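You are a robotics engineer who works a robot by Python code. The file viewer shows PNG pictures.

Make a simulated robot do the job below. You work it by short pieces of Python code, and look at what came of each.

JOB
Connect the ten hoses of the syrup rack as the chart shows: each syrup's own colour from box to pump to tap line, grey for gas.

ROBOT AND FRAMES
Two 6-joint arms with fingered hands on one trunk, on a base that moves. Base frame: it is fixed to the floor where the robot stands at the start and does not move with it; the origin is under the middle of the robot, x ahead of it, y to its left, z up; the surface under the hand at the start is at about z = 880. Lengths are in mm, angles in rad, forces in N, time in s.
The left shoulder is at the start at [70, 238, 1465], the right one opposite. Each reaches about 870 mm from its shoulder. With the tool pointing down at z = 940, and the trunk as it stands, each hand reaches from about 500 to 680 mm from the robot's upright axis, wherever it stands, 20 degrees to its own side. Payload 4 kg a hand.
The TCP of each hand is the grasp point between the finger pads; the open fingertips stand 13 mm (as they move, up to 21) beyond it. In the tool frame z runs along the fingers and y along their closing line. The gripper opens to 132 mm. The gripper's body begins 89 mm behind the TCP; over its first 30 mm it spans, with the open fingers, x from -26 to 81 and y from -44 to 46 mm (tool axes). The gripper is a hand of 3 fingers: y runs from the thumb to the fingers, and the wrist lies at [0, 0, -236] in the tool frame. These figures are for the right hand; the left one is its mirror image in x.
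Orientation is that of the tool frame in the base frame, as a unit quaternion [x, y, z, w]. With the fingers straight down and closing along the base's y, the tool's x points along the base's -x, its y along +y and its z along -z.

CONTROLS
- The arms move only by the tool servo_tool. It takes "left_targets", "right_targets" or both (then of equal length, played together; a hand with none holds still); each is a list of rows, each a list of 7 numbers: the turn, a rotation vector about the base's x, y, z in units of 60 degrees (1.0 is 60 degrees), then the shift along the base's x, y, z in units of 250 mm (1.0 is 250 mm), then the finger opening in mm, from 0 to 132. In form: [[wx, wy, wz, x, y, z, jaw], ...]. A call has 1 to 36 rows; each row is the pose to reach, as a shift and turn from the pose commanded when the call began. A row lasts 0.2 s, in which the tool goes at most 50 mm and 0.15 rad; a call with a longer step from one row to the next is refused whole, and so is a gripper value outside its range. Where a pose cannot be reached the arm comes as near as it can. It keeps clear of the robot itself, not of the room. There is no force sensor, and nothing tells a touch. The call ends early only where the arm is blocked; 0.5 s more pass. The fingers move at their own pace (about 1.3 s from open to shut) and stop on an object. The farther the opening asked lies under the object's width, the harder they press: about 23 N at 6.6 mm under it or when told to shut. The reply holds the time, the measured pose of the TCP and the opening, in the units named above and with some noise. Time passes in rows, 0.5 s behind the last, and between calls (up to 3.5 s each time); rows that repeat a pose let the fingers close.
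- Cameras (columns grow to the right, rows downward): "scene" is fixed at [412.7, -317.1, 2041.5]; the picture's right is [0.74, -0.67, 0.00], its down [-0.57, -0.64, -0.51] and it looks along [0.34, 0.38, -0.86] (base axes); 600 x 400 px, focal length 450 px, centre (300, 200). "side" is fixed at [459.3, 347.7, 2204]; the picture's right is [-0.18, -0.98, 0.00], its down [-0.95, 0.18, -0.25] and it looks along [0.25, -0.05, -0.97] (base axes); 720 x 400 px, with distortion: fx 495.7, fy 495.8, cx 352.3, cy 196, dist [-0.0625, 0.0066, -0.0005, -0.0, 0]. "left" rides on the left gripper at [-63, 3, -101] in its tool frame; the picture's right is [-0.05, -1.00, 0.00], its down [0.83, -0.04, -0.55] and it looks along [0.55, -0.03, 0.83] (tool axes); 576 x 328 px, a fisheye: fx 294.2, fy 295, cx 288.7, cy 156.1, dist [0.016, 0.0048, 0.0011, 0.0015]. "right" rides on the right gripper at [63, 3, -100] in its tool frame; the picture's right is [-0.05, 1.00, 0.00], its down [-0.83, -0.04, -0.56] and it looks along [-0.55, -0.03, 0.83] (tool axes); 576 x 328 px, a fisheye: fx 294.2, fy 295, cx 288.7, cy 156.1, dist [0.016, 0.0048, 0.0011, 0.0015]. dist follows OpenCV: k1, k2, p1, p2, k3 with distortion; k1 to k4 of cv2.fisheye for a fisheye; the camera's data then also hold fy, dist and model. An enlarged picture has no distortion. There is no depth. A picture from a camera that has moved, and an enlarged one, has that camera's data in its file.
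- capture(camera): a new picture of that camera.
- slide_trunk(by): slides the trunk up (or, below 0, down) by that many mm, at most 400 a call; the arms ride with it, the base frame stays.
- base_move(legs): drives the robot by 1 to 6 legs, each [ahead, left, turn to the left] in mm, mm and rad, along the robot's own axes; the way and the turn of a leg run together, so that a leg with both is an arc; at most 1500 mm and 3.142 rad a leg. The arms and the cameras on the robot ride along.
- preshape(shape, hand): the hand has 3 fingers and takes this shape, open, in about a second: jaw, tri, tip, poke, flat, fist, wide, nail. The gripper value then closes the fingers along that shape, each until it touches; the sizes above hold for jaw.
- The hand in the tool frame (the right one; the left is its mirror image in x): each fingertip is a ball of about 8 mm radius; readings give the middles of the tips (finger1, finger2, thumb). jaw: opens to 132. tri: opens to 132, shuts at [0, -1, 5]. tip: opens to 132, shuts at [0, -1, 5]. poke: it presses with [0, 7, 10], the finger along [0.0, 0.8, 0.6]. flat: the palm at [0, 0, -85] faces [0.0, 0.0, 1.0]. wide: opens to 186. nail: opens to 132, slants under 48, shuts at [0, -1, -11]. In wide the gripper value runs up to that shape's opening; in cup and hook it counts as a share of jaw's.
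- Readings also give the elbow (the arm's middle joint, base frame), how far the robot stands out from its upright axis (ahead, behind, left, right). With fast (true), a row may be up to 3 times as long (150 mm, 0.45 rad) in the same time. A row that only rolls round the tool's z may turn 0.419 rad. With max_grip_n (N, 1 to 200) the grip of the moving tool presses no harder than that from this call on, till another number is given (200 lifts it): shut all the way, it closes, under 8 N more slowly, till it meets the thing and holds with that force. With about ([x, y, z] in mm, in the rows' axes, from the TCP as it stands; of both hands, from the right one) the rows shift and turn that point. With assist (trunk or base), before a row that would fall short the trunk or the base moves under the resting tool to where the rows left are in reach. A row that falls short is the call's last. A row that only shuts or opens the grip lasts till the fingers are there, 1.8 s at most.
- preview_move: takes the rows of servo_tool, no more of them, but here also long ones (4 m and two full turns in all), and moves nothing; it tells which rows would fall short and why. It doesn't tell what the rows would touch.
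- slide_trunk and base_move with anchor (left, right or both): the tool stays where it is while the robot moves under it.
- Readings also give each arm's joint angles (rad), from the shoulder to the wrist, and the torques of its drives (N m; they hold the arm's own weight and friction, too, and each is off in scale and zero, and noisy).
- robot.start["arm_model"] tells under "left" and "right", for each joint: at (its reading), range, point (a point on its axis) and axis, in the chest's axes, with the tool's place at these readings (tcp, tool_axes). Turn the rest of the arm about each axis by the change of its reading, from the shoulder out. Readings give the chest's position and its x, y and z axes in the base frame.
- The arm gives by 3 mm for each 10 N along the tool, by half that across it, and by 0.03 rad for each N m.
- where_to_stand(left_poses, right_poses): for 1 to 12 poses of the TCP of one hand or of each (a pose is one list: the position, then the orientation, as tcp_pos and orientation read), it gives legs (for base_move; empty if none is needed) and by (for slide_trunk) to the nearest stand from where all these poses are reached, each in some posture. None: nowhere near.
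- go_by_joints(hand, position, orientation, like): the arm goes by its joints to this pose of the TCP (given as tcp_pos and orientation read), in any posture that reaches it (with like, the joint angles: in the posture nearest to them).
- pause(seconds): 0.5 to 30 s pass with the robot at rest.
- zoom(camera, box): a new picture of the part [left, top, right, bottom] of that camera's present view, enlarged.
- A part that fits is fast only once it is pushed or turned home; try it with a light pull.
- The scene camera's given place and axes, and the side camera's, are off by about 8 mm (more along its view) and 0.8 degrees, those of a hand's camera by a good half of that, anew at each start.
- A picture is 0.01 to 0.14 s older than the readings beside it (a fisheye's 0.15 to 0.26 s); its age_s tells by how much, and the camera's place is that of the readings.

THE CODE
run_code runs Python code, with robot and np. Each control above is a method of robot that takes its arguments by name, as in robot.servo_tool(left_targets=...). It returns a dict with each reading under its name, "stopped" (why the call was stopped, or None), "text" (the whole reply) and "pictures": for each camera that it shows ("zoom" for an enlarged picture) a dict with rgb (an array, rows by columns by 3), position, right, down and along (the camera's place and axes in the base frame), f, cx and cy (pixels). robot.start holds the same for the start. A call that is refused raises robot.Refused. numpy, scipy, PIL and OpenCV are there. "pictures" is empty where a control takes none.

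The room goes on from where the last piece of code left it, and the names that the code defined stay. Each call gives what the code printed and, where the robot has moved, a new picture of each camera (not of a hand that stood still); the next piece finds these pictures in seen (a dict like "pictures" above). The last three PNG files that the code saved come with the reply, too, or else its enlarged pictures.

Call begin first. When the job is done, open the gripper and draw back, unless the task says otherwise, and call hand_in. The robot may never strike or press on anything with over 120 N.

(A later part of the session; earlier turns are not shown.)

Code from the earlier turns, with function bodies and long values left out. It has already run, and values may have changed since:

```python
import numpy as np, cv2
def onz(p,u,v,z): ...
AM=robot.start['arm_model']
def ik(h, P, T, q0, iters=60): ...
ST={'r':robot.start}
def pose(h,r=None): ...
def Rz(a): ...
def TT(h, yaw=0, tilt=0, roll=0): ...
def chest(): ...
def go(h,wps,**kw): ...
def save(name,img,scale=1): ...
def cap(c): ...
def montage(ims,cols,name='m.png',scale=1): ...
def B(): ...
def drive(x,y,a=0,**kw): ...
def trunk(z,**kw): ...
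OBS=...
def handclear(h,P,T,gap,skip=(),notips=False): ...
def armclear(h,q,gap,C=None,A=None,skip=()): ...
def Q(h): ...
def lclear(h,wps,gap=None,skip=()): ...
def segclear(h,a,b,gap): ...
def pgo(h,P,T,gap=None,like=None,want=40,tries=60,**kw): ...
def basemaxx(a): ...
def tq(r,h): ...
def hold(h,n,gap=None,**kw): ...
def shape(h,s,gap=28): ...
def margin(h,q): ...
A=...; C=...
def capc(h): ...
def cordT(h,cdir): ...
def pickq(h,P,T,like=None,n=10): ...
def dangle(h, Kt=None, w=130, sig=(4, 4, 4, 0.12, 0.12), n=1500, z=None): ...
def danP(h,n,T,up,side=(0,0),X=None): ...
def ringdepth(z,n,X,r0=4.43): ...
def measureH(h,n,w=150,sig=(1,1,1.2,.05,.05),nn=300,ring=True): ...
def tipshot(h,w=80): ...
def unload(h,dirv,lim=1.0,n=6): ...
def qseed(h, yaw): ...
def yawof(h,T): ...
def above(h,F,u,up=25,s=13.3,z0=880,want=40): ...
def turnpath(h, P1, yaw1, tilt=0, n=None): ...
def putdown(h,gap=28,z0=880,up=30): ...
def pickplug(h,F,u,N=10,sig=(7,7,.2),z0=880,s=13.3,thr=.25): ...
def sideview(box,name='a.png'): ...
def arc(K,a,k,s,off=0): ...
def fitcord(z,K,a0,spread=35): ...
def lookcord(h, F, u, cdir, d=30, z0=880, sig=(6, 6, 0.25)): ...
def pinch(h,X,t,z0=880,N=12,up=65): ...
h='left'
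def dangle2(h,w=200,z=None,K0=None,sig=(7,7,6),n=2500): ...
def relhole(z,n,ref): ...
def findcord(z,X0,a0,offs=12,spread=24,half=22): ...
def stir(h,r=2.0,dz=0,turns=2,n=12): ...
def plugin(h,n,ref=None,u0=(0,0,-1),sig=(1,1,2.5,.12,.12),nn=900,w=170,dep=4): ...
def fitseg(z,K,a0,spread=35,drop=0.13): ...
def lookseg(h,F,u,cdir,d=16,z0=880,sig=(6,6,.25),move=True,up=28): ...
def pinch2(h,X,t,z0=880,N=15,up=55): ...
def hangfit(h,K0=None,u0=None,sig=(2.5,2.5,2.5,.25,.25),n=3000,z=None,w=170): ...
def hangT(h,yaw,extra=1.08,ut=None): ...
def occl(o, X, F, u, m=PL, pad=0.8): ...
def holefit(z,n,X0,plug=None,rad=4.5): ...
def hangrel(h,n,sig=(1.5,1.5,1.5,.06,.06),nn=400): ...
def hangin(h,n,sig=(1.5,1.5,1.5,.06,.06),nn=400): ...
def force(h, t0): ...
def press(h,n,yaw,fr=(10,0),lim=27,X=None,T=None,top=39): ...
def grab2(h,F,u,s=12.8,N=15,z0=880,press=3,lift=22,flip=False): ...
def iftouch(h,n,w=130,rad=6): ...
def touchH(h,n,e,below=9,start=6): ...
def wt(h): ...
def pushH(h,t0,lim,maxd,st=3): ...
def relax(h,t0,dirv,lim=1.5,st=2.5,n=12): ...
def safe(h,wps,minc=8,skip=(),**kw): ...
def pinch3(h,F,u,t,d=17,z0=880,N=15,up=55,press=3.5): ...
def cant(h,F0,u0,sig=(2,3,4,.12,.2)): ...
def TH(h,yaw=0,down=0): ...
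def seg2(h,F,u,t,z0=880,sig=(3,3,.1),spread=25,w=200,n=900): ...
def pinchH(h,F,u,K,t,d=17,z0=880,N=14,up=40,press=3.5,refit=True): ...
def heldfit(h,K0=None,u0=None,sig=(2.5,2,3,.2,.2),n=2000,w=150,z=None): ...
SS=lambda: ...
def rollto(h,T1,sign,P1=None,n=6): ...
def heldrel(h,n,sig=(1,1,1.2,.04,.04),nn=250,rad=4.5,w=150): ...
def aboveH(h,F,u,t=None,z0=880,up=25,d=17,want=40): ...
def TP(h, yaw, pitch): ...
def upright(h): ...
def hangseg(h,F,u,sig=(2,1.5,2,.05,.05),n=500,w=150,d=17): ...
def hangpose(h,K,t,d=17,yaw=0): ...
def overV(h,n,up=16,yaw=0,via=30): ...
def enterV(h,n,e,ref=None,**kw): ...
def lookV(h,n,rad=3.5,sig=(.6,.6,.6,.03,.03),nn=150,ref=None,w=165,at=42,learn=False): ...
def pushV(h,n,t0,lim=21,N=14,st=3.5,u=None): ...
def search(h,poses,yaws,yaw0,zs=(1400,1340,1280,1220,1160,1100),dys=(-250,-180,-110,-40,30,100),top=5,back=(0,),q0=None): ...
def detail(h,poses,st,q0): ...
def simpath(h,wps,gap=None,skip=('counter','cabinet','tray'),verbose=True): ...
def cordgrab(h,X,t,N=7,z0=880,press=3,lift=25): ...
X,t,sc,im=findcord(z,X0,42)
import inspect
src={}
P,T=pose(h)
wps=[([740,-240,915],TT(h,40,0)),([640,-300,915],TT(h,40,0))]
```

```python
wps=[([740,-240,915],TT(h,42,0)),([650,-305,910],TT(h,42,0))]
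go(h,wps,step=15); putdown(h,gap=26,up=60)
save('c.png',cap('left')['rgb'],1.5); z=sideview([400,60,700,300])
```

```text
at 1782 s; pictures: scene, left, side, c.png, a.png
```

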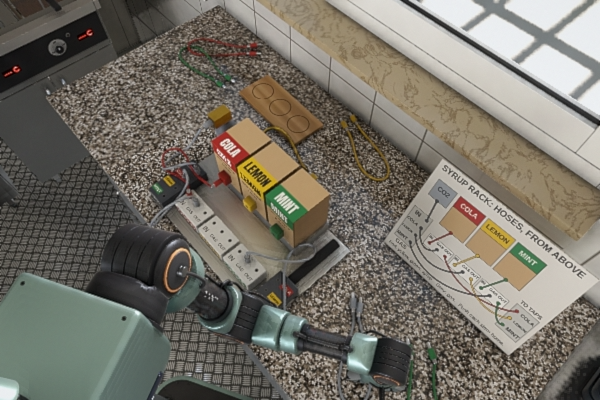

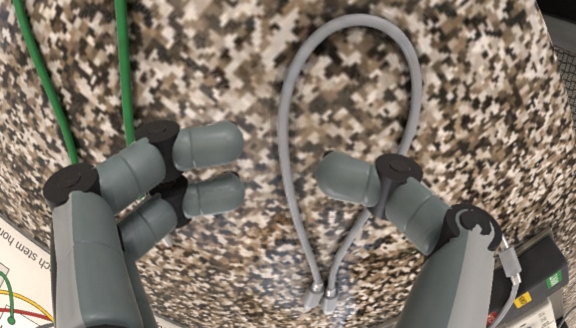

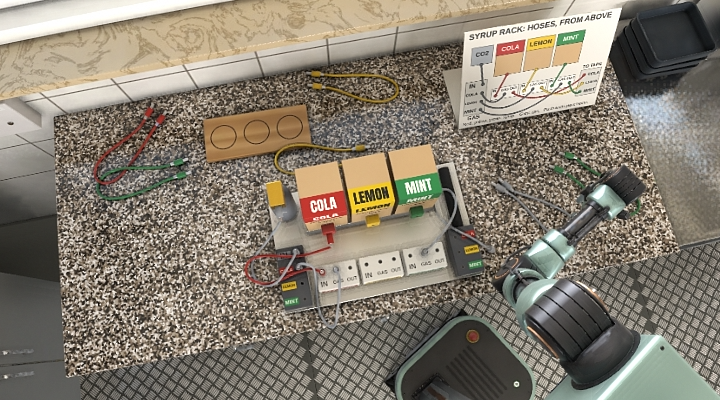

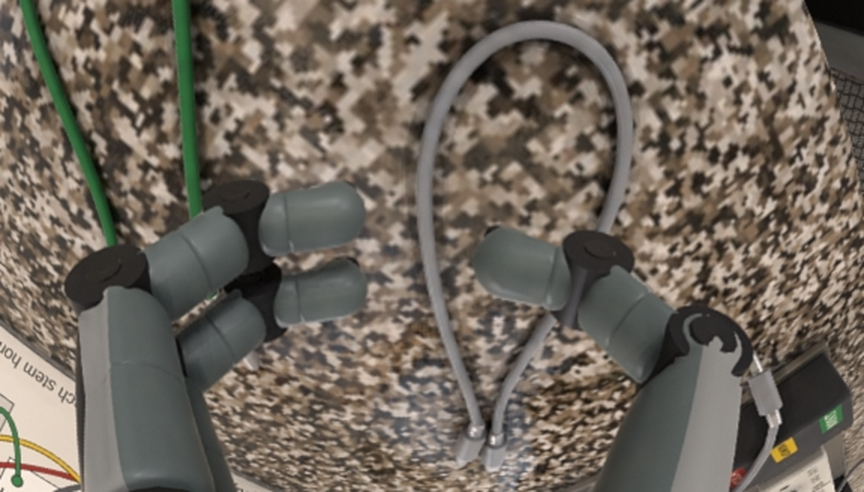

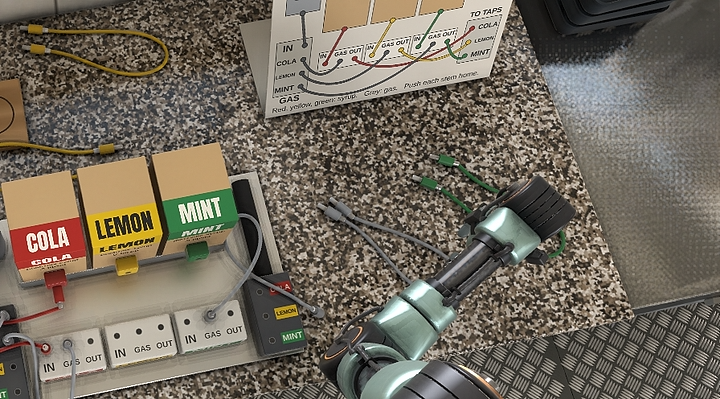

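```python
for k,v in OBS.items(): print(k,v)
z=sideview([290,50,430,160])
print(z['rgb'].shape)
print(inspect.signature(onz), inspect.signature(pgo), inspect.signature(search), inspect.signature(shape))
print(src['pgo'],src['handsph'],src['ztouch'],src['shape'],src['basemaxx'])
```

```text
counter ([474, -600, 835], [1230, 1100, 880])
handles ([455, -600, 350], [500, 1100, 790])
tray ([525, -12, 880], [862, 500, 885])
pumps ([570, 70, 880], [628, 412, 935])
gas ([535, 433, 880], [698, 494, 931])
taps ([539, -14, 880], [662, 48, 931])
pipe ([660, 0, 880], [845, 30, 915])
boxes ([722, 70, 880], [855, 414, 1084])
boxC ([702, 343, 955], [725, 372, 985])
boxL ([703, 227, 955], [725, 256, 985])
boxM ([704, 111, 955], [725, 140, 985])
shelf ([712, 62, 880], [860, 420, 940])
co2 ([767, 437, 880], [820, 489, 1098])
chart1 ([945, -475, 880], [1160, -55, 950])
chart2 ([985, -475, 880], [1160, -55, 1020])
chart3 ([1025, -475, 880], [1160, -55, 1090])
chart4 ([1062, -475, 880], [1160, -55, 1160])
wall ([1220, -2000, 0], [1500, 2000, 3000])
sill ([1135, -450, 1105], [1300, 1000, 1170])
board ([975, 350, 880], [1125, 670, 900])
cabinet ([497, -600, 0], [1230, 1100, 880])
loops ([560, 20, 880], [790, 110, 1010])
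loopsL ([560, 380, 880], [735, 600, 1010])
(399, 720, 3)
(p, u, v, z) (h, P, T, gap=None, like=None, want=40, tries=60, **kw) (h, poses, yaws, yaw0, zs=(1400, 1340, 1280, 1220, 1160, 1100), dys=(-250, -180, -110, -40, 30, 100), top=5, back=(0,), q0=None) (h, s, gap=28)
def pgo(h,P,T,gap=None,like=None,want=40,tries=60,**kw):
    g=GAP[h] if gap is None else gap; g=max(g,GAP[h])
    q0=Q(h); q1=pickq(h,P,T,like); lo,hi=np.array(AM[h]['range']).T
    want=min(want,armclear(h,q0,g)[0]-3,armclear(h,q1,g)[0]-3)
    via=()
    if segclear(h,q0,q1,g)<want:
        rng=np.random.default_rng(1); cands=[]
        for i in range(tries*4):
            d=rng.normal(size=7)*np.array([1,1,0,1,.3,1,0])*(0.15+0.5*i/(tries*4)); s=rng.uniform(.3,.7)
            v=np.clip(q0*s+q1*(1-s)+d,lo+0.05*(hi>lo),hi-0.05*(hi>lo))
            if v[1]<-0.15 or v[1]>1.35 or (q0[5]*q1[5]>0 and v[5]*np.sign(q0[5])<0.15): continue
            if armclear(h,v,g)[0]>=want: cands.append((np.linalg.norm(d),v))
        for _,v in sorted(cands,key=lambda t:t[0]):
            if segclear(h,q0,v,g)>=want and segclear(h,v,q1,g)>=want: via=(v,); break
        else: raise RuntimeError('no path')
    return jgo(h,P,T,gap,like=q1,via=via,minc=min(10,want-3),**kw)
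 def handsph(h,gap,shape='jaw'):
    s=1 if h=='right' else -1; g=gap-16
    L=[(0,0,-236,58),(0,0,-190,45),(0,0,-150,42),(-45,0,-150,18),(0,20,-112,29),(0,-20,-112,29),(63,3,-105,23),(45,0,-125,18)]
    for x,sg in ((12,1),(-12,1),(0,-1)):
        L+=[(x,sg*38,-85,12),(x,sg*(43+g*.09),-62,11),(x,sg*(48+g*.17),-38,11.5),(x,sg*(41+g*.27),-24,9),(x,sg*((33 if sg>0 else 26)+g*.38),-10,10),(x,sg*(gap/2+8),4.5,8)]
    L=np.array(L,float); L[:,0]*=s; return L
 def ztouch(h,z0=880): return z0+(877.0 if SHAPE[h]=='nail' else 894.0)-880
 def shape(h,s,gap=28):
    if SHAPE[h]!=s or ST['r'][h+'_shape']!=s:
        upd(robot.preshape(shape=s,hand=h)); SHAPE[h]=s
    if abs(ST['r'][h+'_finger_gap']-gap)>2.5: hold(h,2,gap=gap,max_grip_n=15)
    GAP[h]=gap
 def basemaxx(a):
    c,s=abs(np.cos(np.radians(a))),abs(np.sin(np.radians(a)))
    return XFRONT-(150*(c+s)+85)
at 1782 s; pictures: a.png
```

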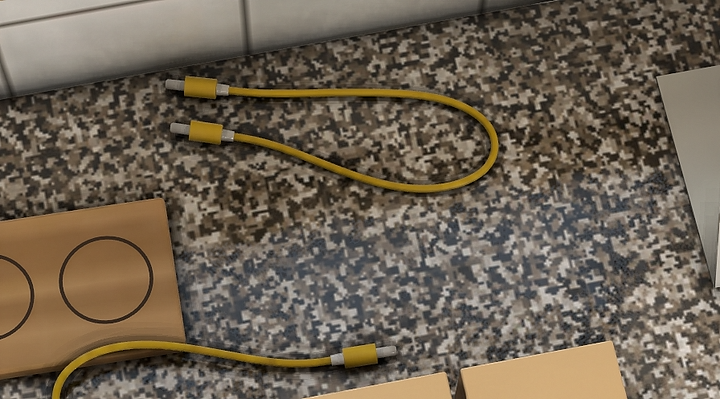

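```python
for p in [(185,87),(230,91),(400,92),(470,110),(494,150),(470,178),(420,189),(380,184),(330,167),(280,147),(235,137),(190,128),(375,354),(330,362),(250,357),(165,346),(90,355),(57,390),(163,199),(186,340)]:
    print(p,onz(z,p[0],p[1],884))
Xa=onz(z,420,189,884)
# candidates: pinch the front strand with a hand tilted ahead, closing along x (about)
for yaw in (90,-90,70):
    for tl in (0,15,25):
        T=TP(h,yaw,tl); P=Xa+[0,0,-7]+T@np.array([0,0,11.5])+[0,0,11]
        print(yaw,tl,P,handclear(h,P,T,19,('counter',)))
        o=search(h,[(P,T)],(-60,-45,-30),yaw,zs=(1400,1340,1280,1220,1160),top=2)
```

```text
(185, 87) [1207.3  324.8  884. ]
(230, 91) [1196.9  288.9  884. ]
(400, 92) [1170.3  151.   884. ]
(470, 110) [1143.6   97.4  884. ]
(494, 150) [1104.5   85.6  884. ]
(470, 178) [1083.6  110.1  884. ]
(420, 189) [1081.5  152.2  884. ]
(380, 184) [1091.8  183.4  884. ]
(330, 167) [1114.2  220.5  884. ]
(280, 147) [1139.3  257.4  884. ]
(235, 137) [1154.9  292.1  884. ]
(190, 128) [1169.7  327.   884. ]
(375, 354) [948.  215.9 884. ]
(330, 362) [948.  252.2 884. ]
(250, 357) [963.8 313.7 884. ]
(165, 346) [985.4 378.3 884. ]
(90, 355) [988.8 437.8 884. ]
(57, 390) [964.6 467.8 884. ]
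(163, 199) [1111.1  359.1  884. ]
(186, 340) [987.3 361.1 884. ]
90 0 [1081.5  152.2  876.5] (-16.0, 'cabinet', [-12.0, 18.0, 4.0])
90 15 [1084.4  152.2  876.9] (-20.0, 'cabinet', [-0.0, -18.0, 4.0])
0.0 [ 176.  120.  -60. 1280.] [[0.74, 0.97, 0.0, 0.4, 0.61, -1.19, 0.19], [0.74, 0.97, 0.0, 0.4, 0.61, -1.19, 0.19]]
-0.02 [ 176.   50.  -60. 1280.] [[0.61, 1.07, 0.0, 0.38, 0.79, -1.16, 0.09], [0.61, 1.07, 0.0, 0.38, 0.79, -1.16, 0.09]]
90 25 [1086.3  152.2  877.6] (-21.9, 'cabinet', [-0.0, -18.0, 4.0])
0.04 [ 176.  -20.  -60. 1280.] [[-0.2, 1.31, 0.0, 0.76, 1.42, -0.82, 0.27], [-0.2, 1.31, 0.0, 0.76, 1.42, -0.82, 0.27]]
0.03 [ 176.  -90.  -60. 1280.] [[-0.19, 1.3, 0.0, 0.53, 1.61, -0.81, -0.04], [-0.19, 1.3, 0.0, 0.53, 1.61, -0.81, -0.04]]
-90 0 [1081.5  152.2  876.5] (-16.0, 'cabinet', [-12.0, 18.0, 4.0])
-90 15 [1084.4  152.2  876.9] (-20.0, 'cabinet', [-12.0, 18.0, 4.0])
-0.0 [ 176.  120.  -60. 1280.] [[0.74, 0.97, 0.0, 0.4, 0.61, -1.19, -2.95], [0.74, 0.97, 0.0, 0.4, 0.61, -1.19, -2.95]]
-0.16 [ 176.   50.  -60. 1220.] [[0.43, 1.19, 0.0, 0.65, 0.95, -1.3, -2.92], [0.43, 1.19, 0.0, 0.65, 0.95, -1.3, -2.92]]
-90 25 [1086.3  152.2  877.6] (-21.9, 'cabinet', [-12.0, 18.0, 4.0])
0.04 [ 176.  -20.  -60. 1280.] [[-0.2, 1.31, 0.0, 0.75, 1.42, -0.82, -2.87], [-0.2, 1.31, 0.0, 0.75, 1.42, -0.82, -2.87]]
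0.03 [ 176.   50.  -60. 1340.] [[0.25, 1.04, 0.0, 0.59, 0.93, -0.87, -2.88], [0.25, 1.04, 0.0, 0.59, 0.93, -0.87, -2.88]]
70 0 [1081.5  152.2  876.5] (-16.0, 'cabinet', [-12.0, 18.0, 4.0])
70 15 [1084.4  152.2  876.9] (-19.7, 'cabinet', [-0.0, -18.0, 4.0])
0.0 [ 176.  120.  -60. 1280.] [[0.74, 0.97, 0.0, 0.4, 0.61, -1.19, -0.16], [0.74, 0.97, 0.0, 0.4, 0.61, -1.19, -0.16]]
-0.02 [ 176.   50.  -60. 1280.] [[0.61, 1.07, 0.0, 0.38, 0.79, -1.16, -0.26], [0.61, 1.07, 0.0, 0.38, 0.79, -1.16, -0.26]]
70 25 [1086.3  152.2  877.6] (-21.5, 'cabinet', [-0.0, -18.0, 4.0])
0.04 [ 176.  -20.  -60. 1280.] [[-0.2, 1.31, 0.0, 0.76, 1.42, -0.82, -0.08], [-0.2, 1.31, 0.0, 0.76, 1.42, -0.82, -0.08]]
0.03 [ 176.  -90.  -60. 1280.] [[-0.19, 1.3, 0.0, 0.53, 1.61, -0.81, -0.38], [-0.19, 1.3, 0.0, 0.53, 1.61, -0.81, -0.38]]
at 1782 s; pictures: none, as the robot has not moved
```

```python
def hookpose(h,X,yaw,down,up=0):
    T=TH(h,yaw,down); tips=np.array([[12,8,-11.5],[-12,8,-11.5],[0,-9,-11.5]]); w=(T@tips.T).T; k=np.argmin(w[:,2])
    return np.array([X[0],X[1],888+up])-w[k],T
res=[]
for yaw in (10,25,40):
    for down in (35,45,55,65):
        poses=[hookpose(h,[1120,128],yaw,down,25),hookpose(h,[1120,128],yaw,down),hookpose(h,[1030,85],yaw,down),hookpose(h,[950,40],yaw,down)]
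        print('yaw',yaw,'down',down,[handclear(h,P,T,2,('counter','cabinet'))[:2] for P,T in poses[::3]])
        for q0 in (np.array([0,1.0,0,.8,.8,-.7,2.5]),np.array([0,1.0,0,.8,.8,-.7,-2.5])):
            o=search(h,poses,(-60,-45),yaw,zs=(1400,1340,1280,1220,1160),dys=(-250,-180,-110,-40),top=1,q0=q0)
```

```text
yaw 10 down 35 [(34.1, 'boxes'), (-33.1, 'loops')]
-1.02 [ 169. -105.  -45. 1280.] None
-1.15 [ 176. -255.  -60. 1280.] None
yaw 10 down 45 [(54.7, 'sill'), (-8.8, 'loops')]
-0.43 [ 169. -100.  -45. 1280.] [[0.65, 0.89, 0.0, 0.55, 0.42, -0.71, 1.93], [-0.2, 1.06, 0.0, 1.64, 0.29, -1.07, 2.86]]
-1.72 [ 176.  -41.  -60. 1220.] None
yaw 10 down 55 [(49.7, 'sill'), (0.5, 'boxes')]
-1.01 [ 176. -105.  -60. 1280.] None
-2.06 [ 176.  -35.  -60. 1220.] None
yaw 10 down 65 [(36.2, 'sill'), (-2.4, 'boxes')]
-1.02 [ 176.  -29.  -60. 1220.] None
-2.45 [ 176.  -29.  -60. 1160.] None
yaw 25 down 35 [(50.0, 'chart2'), (6.3, 'loops')]
-1.01 [ 169. -218.  -45. 1280.] None
-1.24 [ 176.  -89.  -60. 1280.] None
yaw 25 down 45 [(53.9, 'sill'), (15.2, 'loops')]
-1.02 [ 169. -137.  -45. 1280.] None
-1.37 [ 176.  -77.  -60. 1220.] None
yaw 25 down 55 [(49.6, 'sill'), (28.3, 'chart1')]
-1.03 [ 176. -134.  -60. 1160.] None
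-1.79 [ 176.  -64.  -60. 1160.] None
yaw 25 down 65 [(29.5, 'sill'), (19.1, 'boxes')]
-1.02 [ 176.  -49.  -60. 1160.] None
-2.29 [ 176.  -49.  -60. 1160.] None
yaw 40 down 35 [(12.6, 'chart2'), (14.2, 'chart1')]
-1.03 [ 169. -186.  -45. 1220.] None
-1.23 [ 176. -127.  -60. 1220.] None
yaw 40 down 45 [(23.7, 'chart3'), (16.2, 'chart1')]
-1.02 [ 169. -169.  -45. 1160.] None
-1.34 [ 176. -109.  -60. 1160.] None
yaw 40 down 55 [(43.0, 'sill'), (23.5, 'chart1')]
-1.02 [ 176.  -89.  -60. 1220.] None
-1.84 [ 176.  -89.  -60. 1160.] None
yaw 40 down 65 [(16.2, 'sill'), (34.3, 'chart1')]
-1.4 [ 176.  -67.  -60. 1160.] None
-2.15 [ 176.  -67.  -60. 1160.] None
at 1782 s; pictures: none, as the robot has not moved
```

```python
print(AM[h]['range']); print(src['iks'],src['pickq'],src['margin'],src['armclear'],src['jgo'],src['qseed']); print(np.round(Q(h),2))
```

```text
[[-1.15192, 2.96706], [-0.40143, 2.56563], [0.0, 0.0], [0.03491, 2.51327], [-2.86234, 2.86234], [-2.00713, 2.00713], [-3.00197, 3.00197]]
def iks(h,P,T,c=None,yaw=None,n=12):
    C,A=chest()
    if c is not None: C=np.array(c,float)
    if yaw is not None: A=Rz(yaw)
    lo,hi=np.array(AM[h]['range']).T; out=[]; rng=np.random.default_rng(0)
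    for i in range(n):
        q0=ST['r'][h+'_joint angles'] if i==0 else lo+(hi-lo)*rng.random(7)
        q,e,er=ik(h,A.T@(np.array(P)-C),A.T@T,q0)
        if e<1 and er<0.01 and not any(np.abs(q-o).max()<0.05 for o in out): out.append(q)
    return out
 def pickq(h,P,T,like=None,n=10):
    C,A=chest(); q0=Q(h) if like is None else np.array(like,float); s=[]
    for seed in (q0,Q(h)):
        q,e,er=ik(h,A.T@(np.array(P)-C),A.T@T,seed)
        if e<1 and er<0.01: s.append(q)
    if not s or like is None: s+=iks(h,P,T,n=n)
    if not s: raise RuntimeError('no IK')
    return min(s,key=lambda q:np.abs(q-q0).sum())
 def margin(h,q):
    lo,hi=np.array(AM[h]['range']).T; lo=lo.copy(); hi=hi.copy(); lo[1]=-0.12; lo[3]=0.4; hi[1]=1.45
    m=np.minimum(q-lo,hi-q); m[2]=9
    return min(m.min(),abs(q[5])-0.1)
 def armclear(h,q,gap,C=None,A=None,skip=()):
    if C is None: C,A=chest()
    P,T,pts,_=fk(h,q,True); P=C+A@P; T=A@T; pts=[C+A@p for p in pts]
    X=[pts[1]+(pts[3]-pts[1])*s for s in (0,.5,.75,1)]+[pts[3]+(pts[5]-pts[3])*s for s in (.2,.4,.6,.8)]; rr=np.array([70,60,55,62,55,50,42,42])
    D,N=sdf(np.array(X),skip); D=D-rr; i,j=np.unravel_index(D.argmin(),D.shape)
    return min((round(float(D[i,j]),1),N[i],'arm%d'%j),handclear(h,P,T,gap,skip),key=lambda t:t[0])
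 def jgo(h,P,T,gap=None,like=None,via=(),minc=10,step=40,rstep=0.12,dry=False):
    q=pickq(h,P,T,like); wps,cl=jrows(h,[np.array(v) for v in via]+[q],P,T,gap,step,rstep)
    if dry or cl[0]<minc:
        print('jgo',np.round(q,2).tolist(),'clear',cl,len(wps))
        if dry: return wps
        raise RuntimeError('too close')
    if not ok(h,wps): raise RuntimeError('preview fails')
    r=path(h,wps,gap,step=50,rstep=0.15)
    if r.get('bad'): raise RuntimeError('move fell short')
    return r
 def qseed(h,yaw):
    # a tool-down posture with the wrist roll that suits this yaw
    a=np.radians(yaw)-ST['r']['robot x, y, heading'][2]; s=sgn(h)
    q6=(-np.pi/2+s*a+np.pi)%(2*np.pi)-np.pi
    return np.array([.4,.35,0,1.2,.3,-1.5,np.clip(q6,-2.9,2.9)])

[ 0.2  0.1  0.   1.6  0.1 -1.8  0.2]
at 1782 s; pictures: none, as the robot has not moved
```

```python
import time
def bestq(h,P,T,st,seeds,gap=2):
    C=np.array([st[0],st[1],st[3]],float); A=Rz(st[2]); out=[]
    for q0 in seeds:
        q,e,er=ik(h,A.T@(np.array(P)-C),A.T@T,np.array(q0,float),30)
        if e<1 and er<.01:
            c=armclear(h,q,gap,C,A,skip=('counter','cabinet','tray')); out.append((min(margin(h,q),c[0]/100),margin(h,q),c,q))
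    return max(out,key=lambda t:t[0]) if out else None
seeds=[[0,1,0,.8,.8,-.7,2.5],[0,1,0,.8,.8,-.7,-2.5],[0,1,0,.8,-1.5,.7,-1],[0,1,0,.8,2,-.7,1.5],[0,1,0,.8,-2,.7,-1.5]]
t00=time.time(); res=[]
for yaw,down in ((10,35),(10,50),(25,40),(25,55),(0,45)):
    P,T=hookpose(h,[1120,128],yaw,down); W=P-236*T[:,2]
    for a in (-60,-40):
        sh=Rz(a)@np.array([66,238,0])
        for ys in (-130,-60,10):
            for zz in (1400,1320,1240):
                st=[basemaxx(a)+3,ys-sh[1],a,zz]
                if np.linalg.norm(W-sh-[st[0],st[1],zz-15])>625: continue
                b=bestq(h,P,T,st,seeds)
                if b: res.append((b[0],yaw,down,np.round(st),b))
res.sort(key=lambda t:-t[0])
for r in res[:10]: print(round(r[0],2),r[1:4],round(r[4][1],2),r[4][2],np.round(r[4][3],2).tolist())
print(time.time()-t00)
```

```text
-0.1 (25, 40, array([ 171., -192.,  -60., 1240.])) 0.14 (-10.5, 'boxes', 'arm6') [-0.29, 1.31, 0.0, 0.58, -2.21, 0.49, -0.6]
-0.15 (0, 45, array([ 171.,  -52.,  -60., 1240.])) -0.0 (-15.4, 'boxes', 'arm6') [-0.54, 1.45, 0.0, 0.88, -1.8, 0.37, -0.9]
-0.16 (0, 45, array([ 171., -122.,  -60., 1240.])) 0.01 (-16.3, 'boxes', 'arm6') [-0.65, 1.44, 0.0, 0.7, -1.16, 0.3, -1.51]
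-0.17 (10, 50, array([ 171., -122.,  -60., 1240.])) 0.11 (-17.2, 'boxes', 'arm6') [-0.2, 1.34, 0.0, 0.61, -1.8, 0.6, -1.18]
-0.2 (10, 50, array([ 171.,  -52.,  -60., 1240.])) 0.15 (-20.1, 'boxes', 'arm6') [-0.1, 1.3, 0.0, 0.78, 1.02, -0.7, 2.25]
-0.22 (0, 45, array([ 171.,  -52.,  -60., 1320.])) 0.11 (-22.1, 'boxes', 'arm6') [0.09, 1.09, 0.0, 0.51, -2.04, 0.43, -1.4]
-0.29 (25, 40, array([ 171.,  -52.,  -60., 1320.])) 0.08 (-29.3, 'boxes', 'arm6') [0.31, 0.98, 0.0, 0.48, 0.17, -0.62, 2.69]
-0.36 (10, 35, array([ 171.,  -52.,  -60., 1240.])) 0.03 (-36.5, 'boxes', 'arm6') [-0.55, 1.42, 0.0, 1.02, -2.64, 0.48, 0.01]
-0.37 (25, 40, array([ 171., -122.,  -60., 1240.])) 0.13 (-36.6, 'boxes', 'arm6') [-0.28, 1.32, 0.0, 0.79, 0.7, -0.65, 2.81]
-0.38 (10, 35, array([ 171., -192.,  -60., 1240.])) -0.01 (-37.7, 'boxes', 'arm6') [-0.77, 1.4, 0.0, 0.68, 1.18, -0.09, 2.58]
2.604349374771118
at 1782 s; pictures: none, as the robot has not moved
```

```python
rng=np.random.default_rng(0)
def evalhook(x,seeds):
    a,ys,zz,yaw,down=x
    P,T=hookpose(h,[1102,122],yaw,down); W=P-236*T[:,2]; sh=Rz(a)@np.array([66,238,0]); st=[basemaxx(a)+5,ys-sh[1],a,zz]
    if np.linalg.norm(W-sh-[st[0],st[1],zz-15])>635: return None
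    b=bestq(h,P,T,st,seeds)
    if b is None: return None
    return min(b[1]*200,b[2][0]),x,st,b
t00=time.time(); res=[]
while time.time()-t00<25:
    x=np.array([rng.uniform(-90,-20),rng.uniform(-200,250),rng.uniform(1100,1490),rng.uniform(-20,50),rng.uniform(20,80)])
    r=evalhook(x,seeds)
    if r: res.append(r)
res.sort(key=lambda t:-t[0]); top=res[:6]
while time.time()-t00<45:
    for i,r0 in enumerate(top):
        x=r0[1]+rng.normal(size=5)*[3,12,12,3,3]; x[0]=max(x[0],-90); r=evalhook(x,[r0[3][3]])
        if r and r[0]>r0[0]: top[i]=r
for r in top: print(round(r[0],1),r[1].round(),np.round(r[2]),round(r[3][1],2),r[3][2],np.round(r[3][3],2).tolist())
```

```text
52.9 [ -90.   87. 1389.   15.   59.] [ 228.  153.  -90. 1389.] 0.26 (54.6, 'boxes', 'arm6') [-0.77, 1.19, 0.0, 0.7, -1.74, 0.51, -0.43]
53.4 [ -90.  122. 1388.   14.   61.] [ 228.  188.  -90. 1388.] 0.27 (53.4, 'boxes', 'arm6') [-0.63, 1.18, 0.0, 0.67, -1.81, 0.58, -0.47]
29.4 [ -75. -176. 1308.   32.   40.] [ 194. -175.  -75. 1308.] 0.19 (29.4, 'boxes', 'arm6') [-0.94, 1.22, 0.0, 0.59, -2.11, 0.33, 0.02]
48.0 [ -85.    4. 1372.   10.   59.] [ 214.   47.  -85. 1372.] 0.24 (49.1, 'boxes', 'arm6') [-0.91, 1.21, 0.0, 0.66, -1.31, 0.37, -0.9]
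54.7 [ -90.  105. 1394.    5.   60.] [ 228.  171.  -90. 1394.] 0.27 (55.7, 'boxes', 'arm6') [-0.76, 1.18, 0.0, 0.69, 1.53, -0.44, 2.43]
47.9 [ -90.  -16. 1375.   33.   55.] [ 227.   49.  -90. 1375.] 0.24 (49.5, 'chart3', [-0.0, 0.0, -236.0]) [-0.91, 1.17, 0.0, 0.64, -1.71, 0.53, -0.16]
at 1782 s; pictures: none, as the robot has not moved
```

```python
P,T=pose(h); go(h,[(P+[0,0,90],T)]); 
drive(100,-39,-60); drive(100,-39,-90)
print(pose(h)[0], [k for k in ST['r'] if 'stand' in k], [ST['r'][k] for k in ST['r'] if 'stand' in k])
P,T=pose(h)
Ph,Th=hookpose(h,[1102,122],8,62)
print(Ph)
```

```text
PREVIEW: left hand would fall short: row 2 (row 2: joint 5 at its end (1 is at the shoulder); short by 18.0 mm and 0.0 rad; the last pose is in reach with the trunk moved by 50.0 mm; with assist the robot looks for a place from which the rows are in reach)
Traceback (most recent call last):
  File "code240", line 1, in <module>
    P,T=pose(h); go(h,[(P+[0,0,90],T)]);
                 ~~^^^^^^^^^^^^^^^^^^^^
RuntimeError: preview fails
at 1782 s; pictures: scene, side
```

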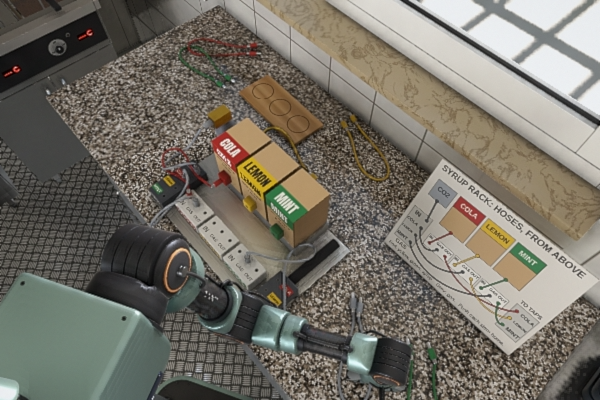

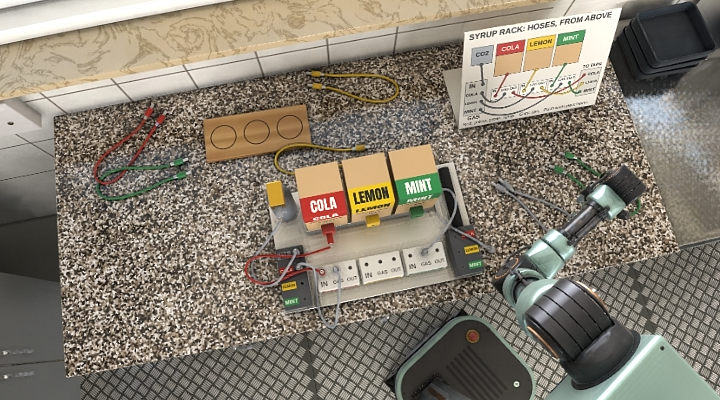

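```python
trunk(1488); print(pose(h)[0])
drive(100,-39,-60); drive(100,-39,-90)
print(pose(h)[0], [(k,ST['r'][k]) for k in ST['r'] if 'stand' in k])
drive(190,171,-90)
Ph,Th=hookpose(h,[1102,122],8,62)
print(Ph,pose(h)[0])
```

```text
[ 649.8 -303.9  984.6]
base [100.4, -37.8, -1.038] None
base [103.0, -38.3, -1.562] None
[ 377.7 -510.5  985.9] [('stands out', [543.0, 250.0, 323.0, 488.0])]
base [187.1, 165.6, -1.568] None
[1119.   116.3  883.5] [ 464.1 -301.1  984.9]
at 1790 s; pictures: scene, right, left, side
```

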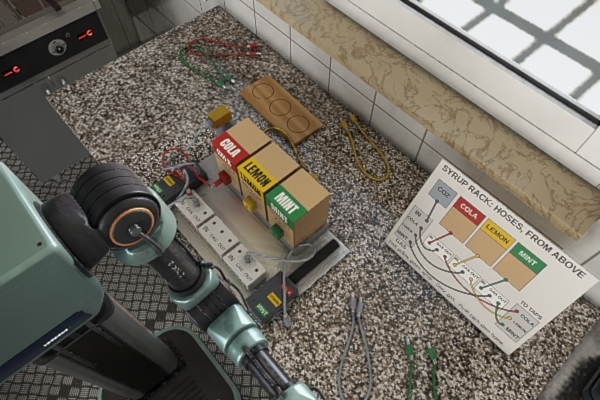

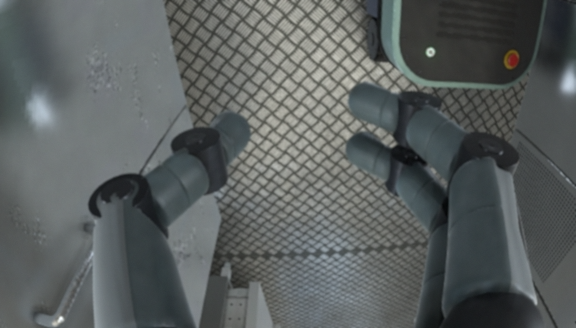

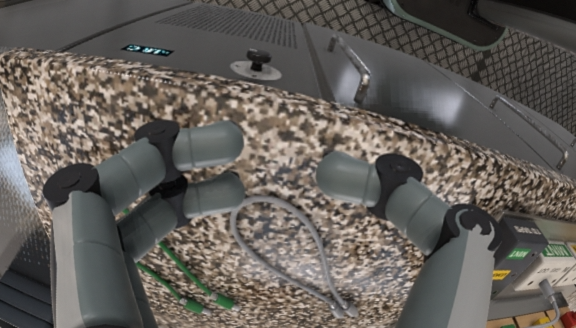

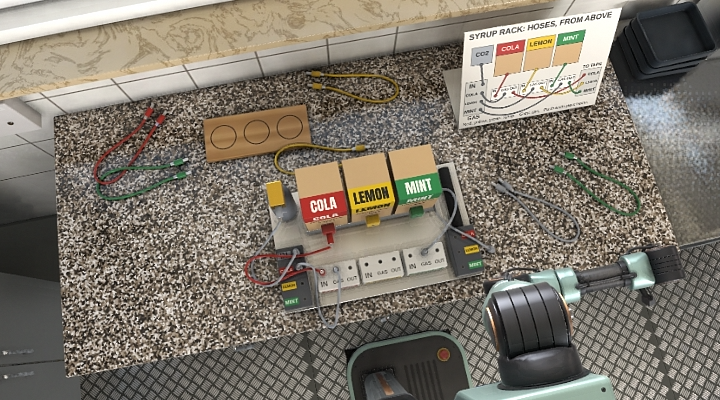

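```python
drive(222,171,-90)
qh=np.array([-0.76,1.18,0.0,0.69,1.53,-0.44,2.43])
for dz,dx in ((130,-90),(100,-60),(60,-40)):
    try:
        q=pickq(h,Ph+[dx,0,dz],Th,qh); print(dz,np.round(q,2).tolist(),margin(h,q),armclear(h,q,26))
    except Exception as e: print(dz,e)
q=pickq(h,Ph+[-90,0,130],Th,qh); print(segclear(h,Q(h),q,26))
```

```text
base [222.7, 175.8, -1.574] None
130 no IK
100 no IK
60 [-0.75, 1.13, 0.0, 0.79, 1.29, -0.46, 2.7] 0.29748900978323656 (40.7, 'sill', [-63.0, 3.0, -105.0])
Traceback (most recent call last):
  File "code242", line 7, in <module>
    q=pickq(h,Ph+[-90,0,130],Th,qh); print(segclear(h,Q(h),q,26))
RuntimeError: no IK
at 1791 s; pictures: scene, right, left, side
```

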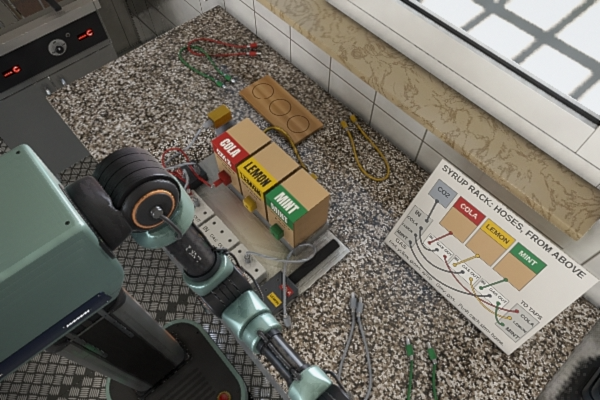

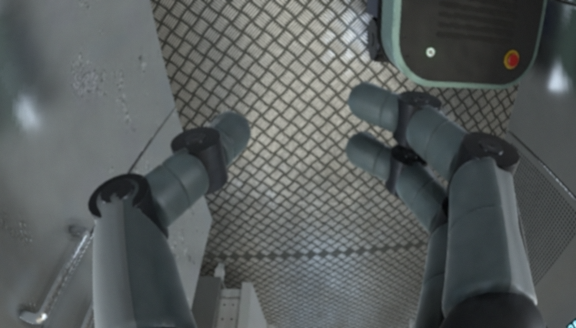

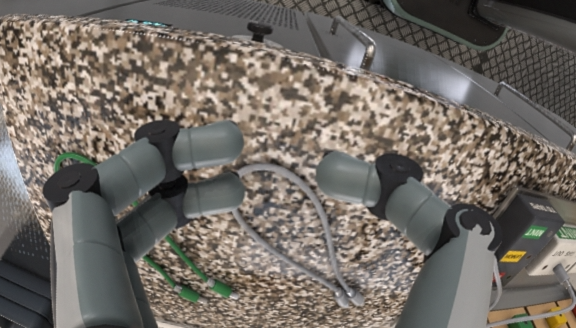

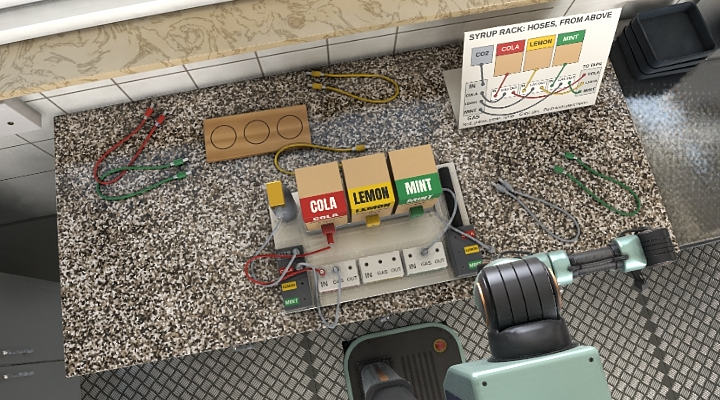

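```python
def hookpose(h,X,yaw,tilt,up=0):
    T=TT(h,yaw,tilt); tips=np.array([[12,8,-11.5],[-12,8,-11.5],[0,-9,-11.5]]); w=(T@tips.T).T; k=np.argmin(w[:,2])
    return np.array([X[0],X[1],888+up])-w[k],T
b,_=B(); 
for zz in (1400,1430):
  for yaw,tl in ((0,28),(15,25),(15,20),(25,22)):
    poses=[hookpose(h,[1040,90],yaw,tl,70),hookpose(h,[1102,122],yaw,tl,25),hookpose(h,[1102,122],yaw,tl),hookpose(h,[1040,90],yaw,tl),hookpose(h,[985,55],yaw,tl)]
    st=[b[0],b[1],-90,zz]
    out=[bestq(h,P,T,st,[[-.7,1.1,0,.7,1.5,-.6,-.5]]) for P,T in poses]
    print(zz,yaw,tl,[None if o is None else (round(o[1],2),o[2][:2]) for o in out], None if out[2] is None else np.round(out[2][3],2).tolist())
print(ST['r']['chest position'])
```

```text
1400 0 28 [None, (np.float64(0.21), (46.2, 'sill')), (np.float64(0.13), (51.4, 'boxes')), None, None] [-0.63, 1.12, 0.0, 0.53, 1.73, -0.47, -1.12]
1400 15 25 [None, (np.float64(0.2), (41.5, 'sill')), (np.float64(-0.06), (51.2, 'boxes')), (np.float64(0.08), (44.6, 'boxes')), None] [-0.36, 1.1, 0.0, 0.34, 1.48, -0.65, -0.9]
1400 15 20 [None, (np.float64(-0.16), (33.4, 'sill')), None, (np.float64(0.15), (59.5, 'boxes')), None] None
1400 25 22 [None, (np.float64(-0.02), (37.2, 'sill')), None, (np.float64(0.16), (55.0, 'boxes')), None] None
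1430 0 28 [None, (np.float64(0.09), (46.2, 'sill')), None, (np.float64(0.26), (32.5, 'boxes')), (np.float64(0.08), (-21.3, 'boxes'))] None
1430 15 25 [None, (np.float64(-0.21), (41.6, 'sill')), None, (np.float64(0.29), (41.3, 'boxes')), (np.float64(0.18), (-1.5, 'boxes'))] None
1430 15 20 [None, None, None, (np.float64(0.31), (54.1, 'boxes')), (np.float64(0.18), (13.6, 'boxes'))] None
1430 25 22 [None, None, None, (np.float64(0.32), (49.7, 'boxes')), (np.float64(0.2), (15.6, 'boxes'))] None
[223.3, 171.2, 1487.7]
at 1791 s; pictures: none, as the robot has not moved
```

```python
for yb in (230,290):
 for zz in (1370,1400):
  for yaw,tl in ((10,28),(20,28),(20,33)):
    poses=[hookpose(h,[1050,90],yaw,tl,60),hookpose(h,[1102,122],yaw,tl,25),hookpose(h,[1102,122],yaw,tl),hookpose(h,[1040,80],yaw,tl),hookpose(h,[995,45],yaw,tl)]
    st=[b[0],yb,-90,zz]
    out=[bestq(h,P,T,st,[[-.5,1.1,0,.7,1.5,-.6,-.8]]) for P,T in poses]
    print(yb,zz,yaw,tl,[None if o is None else (round(float(o[1]),2),)+o[2][:2] for o in out], None if out[2] is None else np.round(out[2][3],2).tolist())
```

```text
230 1370 10 28 [None, (0.04, 47.1, 'sill'), (0.21, 54.6, 'boxes'), None, None] [-0.67, 1.24, 0.0, 0.71, 1.44, -0.59, -0.54]
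230 1370 20 28 [None, (0.1, 47.6, 'sill'), (0.24, 50.8, 'boxes'), (-0.05, 36.7, 'boxes'), None] [-0.54, 1.21, 0.0, 0.66, 1.28, -0.72, -0.37]
230 1370 20 33 [None, (0.06, 58.3, 'sill'), (0.22, 43.8, 'boxes'), (-0.02, 21.6, 'boxes'), None] [-0.63, 1.23, 0.0, 0.77, 1.12, -0.69, -0.13]
230 1400 10 28 [None, (0.23, 47.1, 'sill'), (0.1, 46.1, 'boxes'), (0.18, 32.6, 'boxes'), (0.11, -1.1, 'boxes')] [-0.36, 1.11, 0.0, 0.5, 1.26, -0.63, -0.71]
230 1400 20 28 [None, (0.23, 47.6, 'sill'), (0.0, 43.6, 'boxes'), (0.23, 32.2, 'boxes'), (0.18, 11.8, 'boxes')] [-0.2, 1.09, 0.0, 0.4, 1.09, -0.72, -0.56]
230 1400 20 33 [None, (0.24, 58.2, 'sill'), (0.19, 36.0, 'boxes'), (0.24, 17.0, 'boxes'), (0.22, 4.2, 'boxes')] [-0.36, 1.1, 0.0, 0.59, 0.96, -0.7, -0.28]
290 1370 10 28 [None, (0.17, 47.1, 'sill'), (0.21, 42.5, 'boxes'), (0.15, 29.8, 'boxes'), (0.13, -1.1, 'boxes')] [-0.29, 1.16, 0.0, 0.61, 1.12, -0.75, -0.56]
290 1370 20 28 [None, (0.22, 47.6, 'sill'), (0.11, 39.1, 'boxes'), (0.22, 28.0, 'boxes'), (0.21, 5.2, 'boxes')] [-0.12, 1.13, 0.0, 0.51, 0.96, -0.86, -0.43]
290 1370 20 33 [None, (0.21, 56.4, 'boxes'), (0.25, 30.0, 'boxes'), (0.23, 12.5, 'boxes'), (0.25, -7.2, 'boxes')] [-0.24, 1.14, 0.0, 0.65, 0.86, -0.84, -0.22]
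290 1400 10 28 [None, (0.17, 47.1, 'sill'), (-0.18, 39.7, 'boxes'), (0.31, 25.0, 'boxes'), (0.31, -1.1, 'boxes')] [0.13, 1.04, 0.0, 0.22, 0.94, -0.69, -0.84]
290 1400 20 28 [(0.0, 65.6, 'boxes'), (0.07, 47.6, 'sill'), None, (0.35, 24.3, 'boxes'), (0.35, 1.8, 'boxes')] None
290 1400 20 33 [(0.01, 47.4, 'boxes'), (0.22, 51.0, 'boxes'), (-0.03, 27.6, 'boxes'), (0.37, 8.6, 'boxes'), (0.39, -9.1, 'boxes')] [0.05, 1.03, 0.0, 0.37, 0.7, -0.76, -0.39]
at 1791 s; pictures: none, as the robot has not moved
```

```python
drive(222,260,-90); hold(h,6,gap=0,max_grip_n=7)
Pa,Ta=hookpose(h,[1085,112],15,27,35)
r=pgo(h,Pa+[0,0,100],Ta,like=[-.4,1.15,0,.7,1.2,-.7,-.5],want=35)
print(np.round(Q(h),2).tolist(),armclear(h,Q(h),2)); 
C,A=chest(); print(armclear(h,Q(h),2,C-[0,0,100],A,skip=('counter','cabinet')))
```

```text
base [218.1, 257.0, -1.565] None
Traceback (most recent call last):
  File "code245", line 3, in <module>
    r=pgo(h,Pa+[0,0,100],Ta,like=[-.4,1.15,0,.7,1.2,-.7,-.5],want=35)
RuntimeError: no path
at 1796 s; pictures: scene, right, left, side
```

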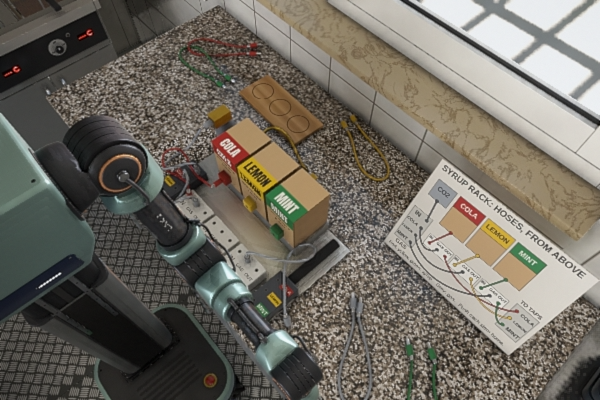

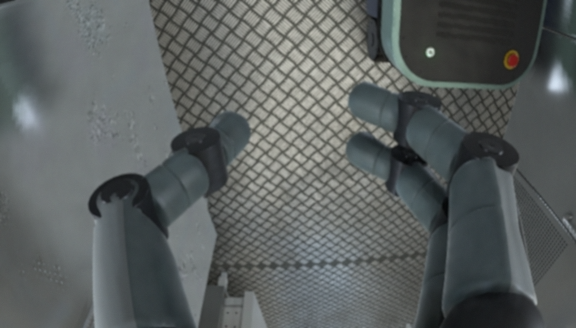

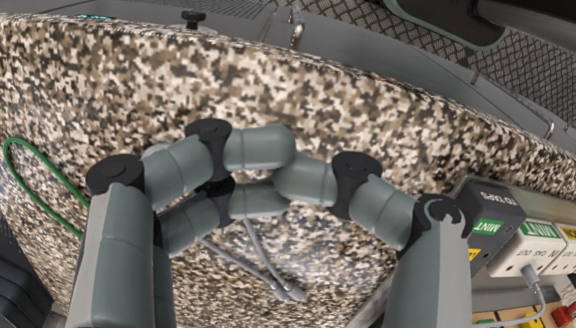

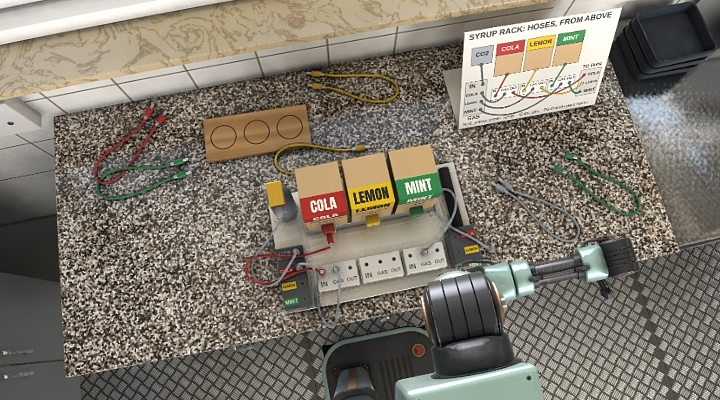

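```python
print(pose(h)[0],yawof(h,pose(h)[1]))
for zz in (1040,1080):
    wps=[([650,-220,1000],TT(h,12,0)),([820,-130,zz],TT(h,15,5)),([940,-20,zz],TT(h,15,8)),([1020,60,zz-20],TT(h,15,14)),(Pa+[0,0,100],Ta)]
    print(simpath(h,wps))
```

```text
[ 496.8 -212.9  985.4] 11.478387385553214
no IK at [ 913.3  -44.4 1040. ]
None
no IK at [ 860.   -93.3 1080. ]
None
at 1796 s; pictures: none, as the robot has not moved
```

```python
for zz,tl in ((990,10),(1000,20),(1020,25)):
    wps=[([650,-200,990],TT(h,12,0)),([800,-130,zz],TT(h,20,tl*.6)),([900,-50,zz],TT(h,30,tl)),([990,35,zz],TT(h,30,tl)),(Pa+[0,0,100],Ta)]
    print(simpath(h,wps))
```

```text
simpath margin 0.12 jump 0.07 clear (9.0, 'chart2', [12.0, 45.0, -38.0]) end [-0.72, 1.33, 0.0, 0.83, 1.39, -0.68, -0.3]
(np.float64(0.11694567964367586), 9.0)
simpath margin 0.08 jump 0.1 clear (15.0, 'chart2', [-12.0, 45.0, -38.0]) end [-0.72, 1.33, 0.0, 0.83, 1.39, -0.68, -0.3]
(np.float64(0.0826439242748187), 15.0)
simpath margin -0.03 jump 0.13 clear (26.3, 'chart2', [-12.0, 37.0, -24.0]) end [-0.72, 1.33, 0.0, 0.83, 1.39, -0.68, -0.3]
(np.float64(-0.02699894390576474), 26.3)
at 1796 s; pictures: none, as the robot has not moved
```

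```python
wps=[([650,-200,985],TT(h,12,0)),([800,-120,990],TT(h,25,8)),([890,-40,990],TT(h,35,14)),([945,10,990],TT(h,38,16)),([1010,55,995],TT(h,28,20)),(Pa+[0,0,100],Ta)]
m=simpath(h,wps)
if m and m[1]>20:
    go(h,wps,step=30); trunk(1395); print(pose(h)[0],ST['r']['chest position']); save('c.png',cap('left')['rgb'],1.5)
```

```text
simpath margin 0.11 jump 0.09 clear (19.5, 'chart2', [-12.0, 45.0, -38.0]) end [-0.72, 1.33, 0.0, 0.83, 1.39, -0.68, -0.3]
at 1796 s; pictures: none, as the robot has not moved
```

```python
go(h,wps,step=25); trunk(1395); print(pose(h)[0],ST['r']['chest position']); save('c.png',cap('left')['rgb'],1.5)
```

```text
[1097.1  125.8  921.8] [220.0, 256.1, 1395.1]
at 1805 s; pictures: scene, right, left, side, c.png
```

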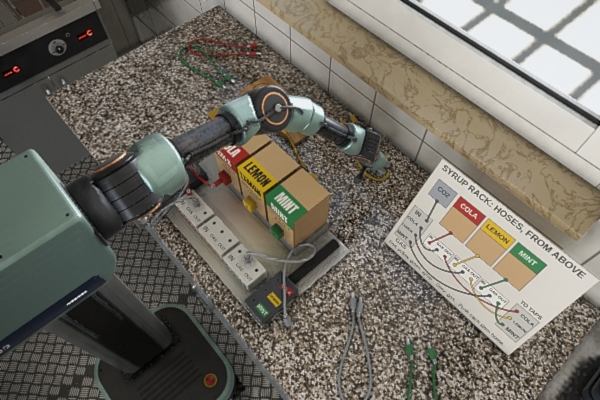

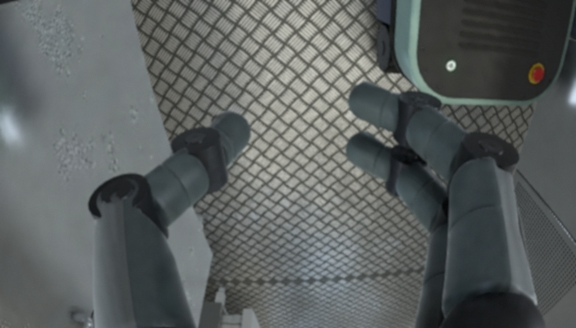

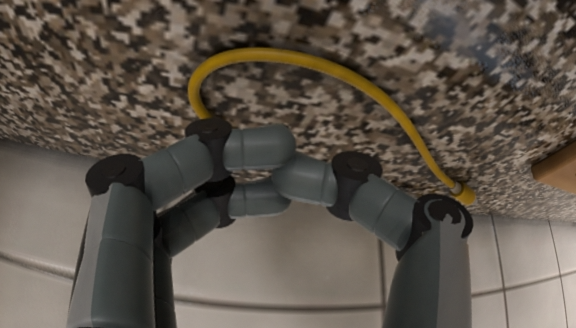

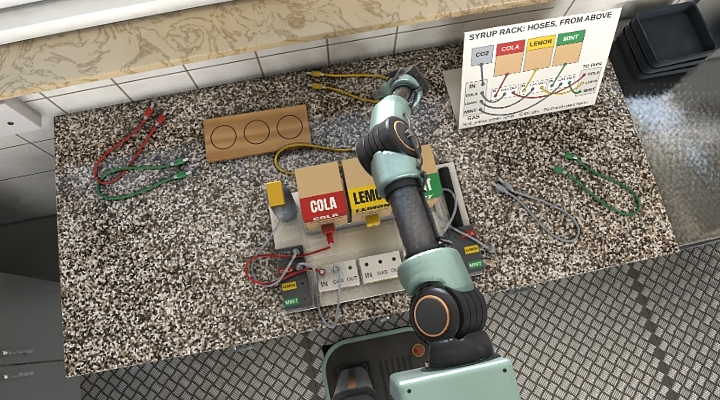

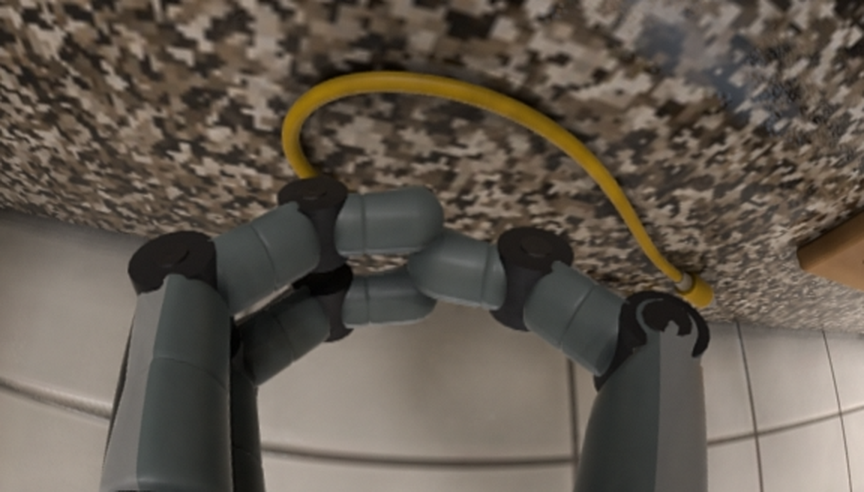

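```python
p=capc(h)
for px in [(195,85),(215,62),(260,54),(320,65),(370,90),(410,135),(455,187)]: print(px,onz(p,px[0],px[1],883))
print(ST['r'][h+'_fingertips'])
def hookpose(h,X,yaw,tilt,up=0):
    T=TT(h,yaw,tilt); w=(T@np.array(ST['r'][h+'_fingertips']).T).T; k=np.argmin(w[:,2])
    return np.array([X[0],X[1],888+up])-w[k],T
wps=[hookpose(h,[1102,120],15,27,14),hookpose(h,[1102,120],15,27,0.5),hookpose(h,[1060,92],18,25,0.5),hookpose(h,[1015,62],22,20,0.5)]
print(wps[1][0]); simpath(h,wps)
```

```text
(195, 85) [1112.3   82.8  883. ]
(215, 62) [1093.8   91.   883. ]
(260, 54) [1083.2  109.7  883. ]
(320, 65) [1080.7  137.   883. ]
(370, 90) [1086.9  166.9  883. ]
(410, 135) [1112.5  212.5  883. ]
(455, 187) [1165.3  311.7  883. ]
[[-12.4, 1.4, -12.1], [12.1, 2.6, -11.4], [0.3, -6.3, -12.8]]
[1117.6  125.6  883.3]
no IK at [1117.6  125.6  883.3]
at 1805 s; pictures: none, as the robot has not moved
```

```python
trunk(1378); capc(h)
wps=[hookpose(h,[1100,120],15,28,14),hookpose(h,[1100,120],15,28,0.5),hookpose(h,[1060,92],18,25,0.5),hookpose(h,[1020,64],22,20,0.5)]
m=simpath(h,wps)
if m and m[1]>10:
    go(h,wps[:2],step=6); t0=tq(ST['r'],h); print(pose(h)[0]); a=cap('left')['rgb']
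    go(h,wps[2:3],step=8); b=cap('left')['rgb']; print(pose(h)[0]); montage([a,b],2,'c.png')
```

```text
simpath margin 0.15 jump 0.25 clear (42.5, 'boxes', 'arm6') end [-0.54, 1.27, 0.0, 0.96, 1.25, -0.89, -0.09]
[1114.5  124.4  884.3]
[1075.6   98.9  884. ]
at 1810 s; pictures: scene, right, left, side, c.png
```

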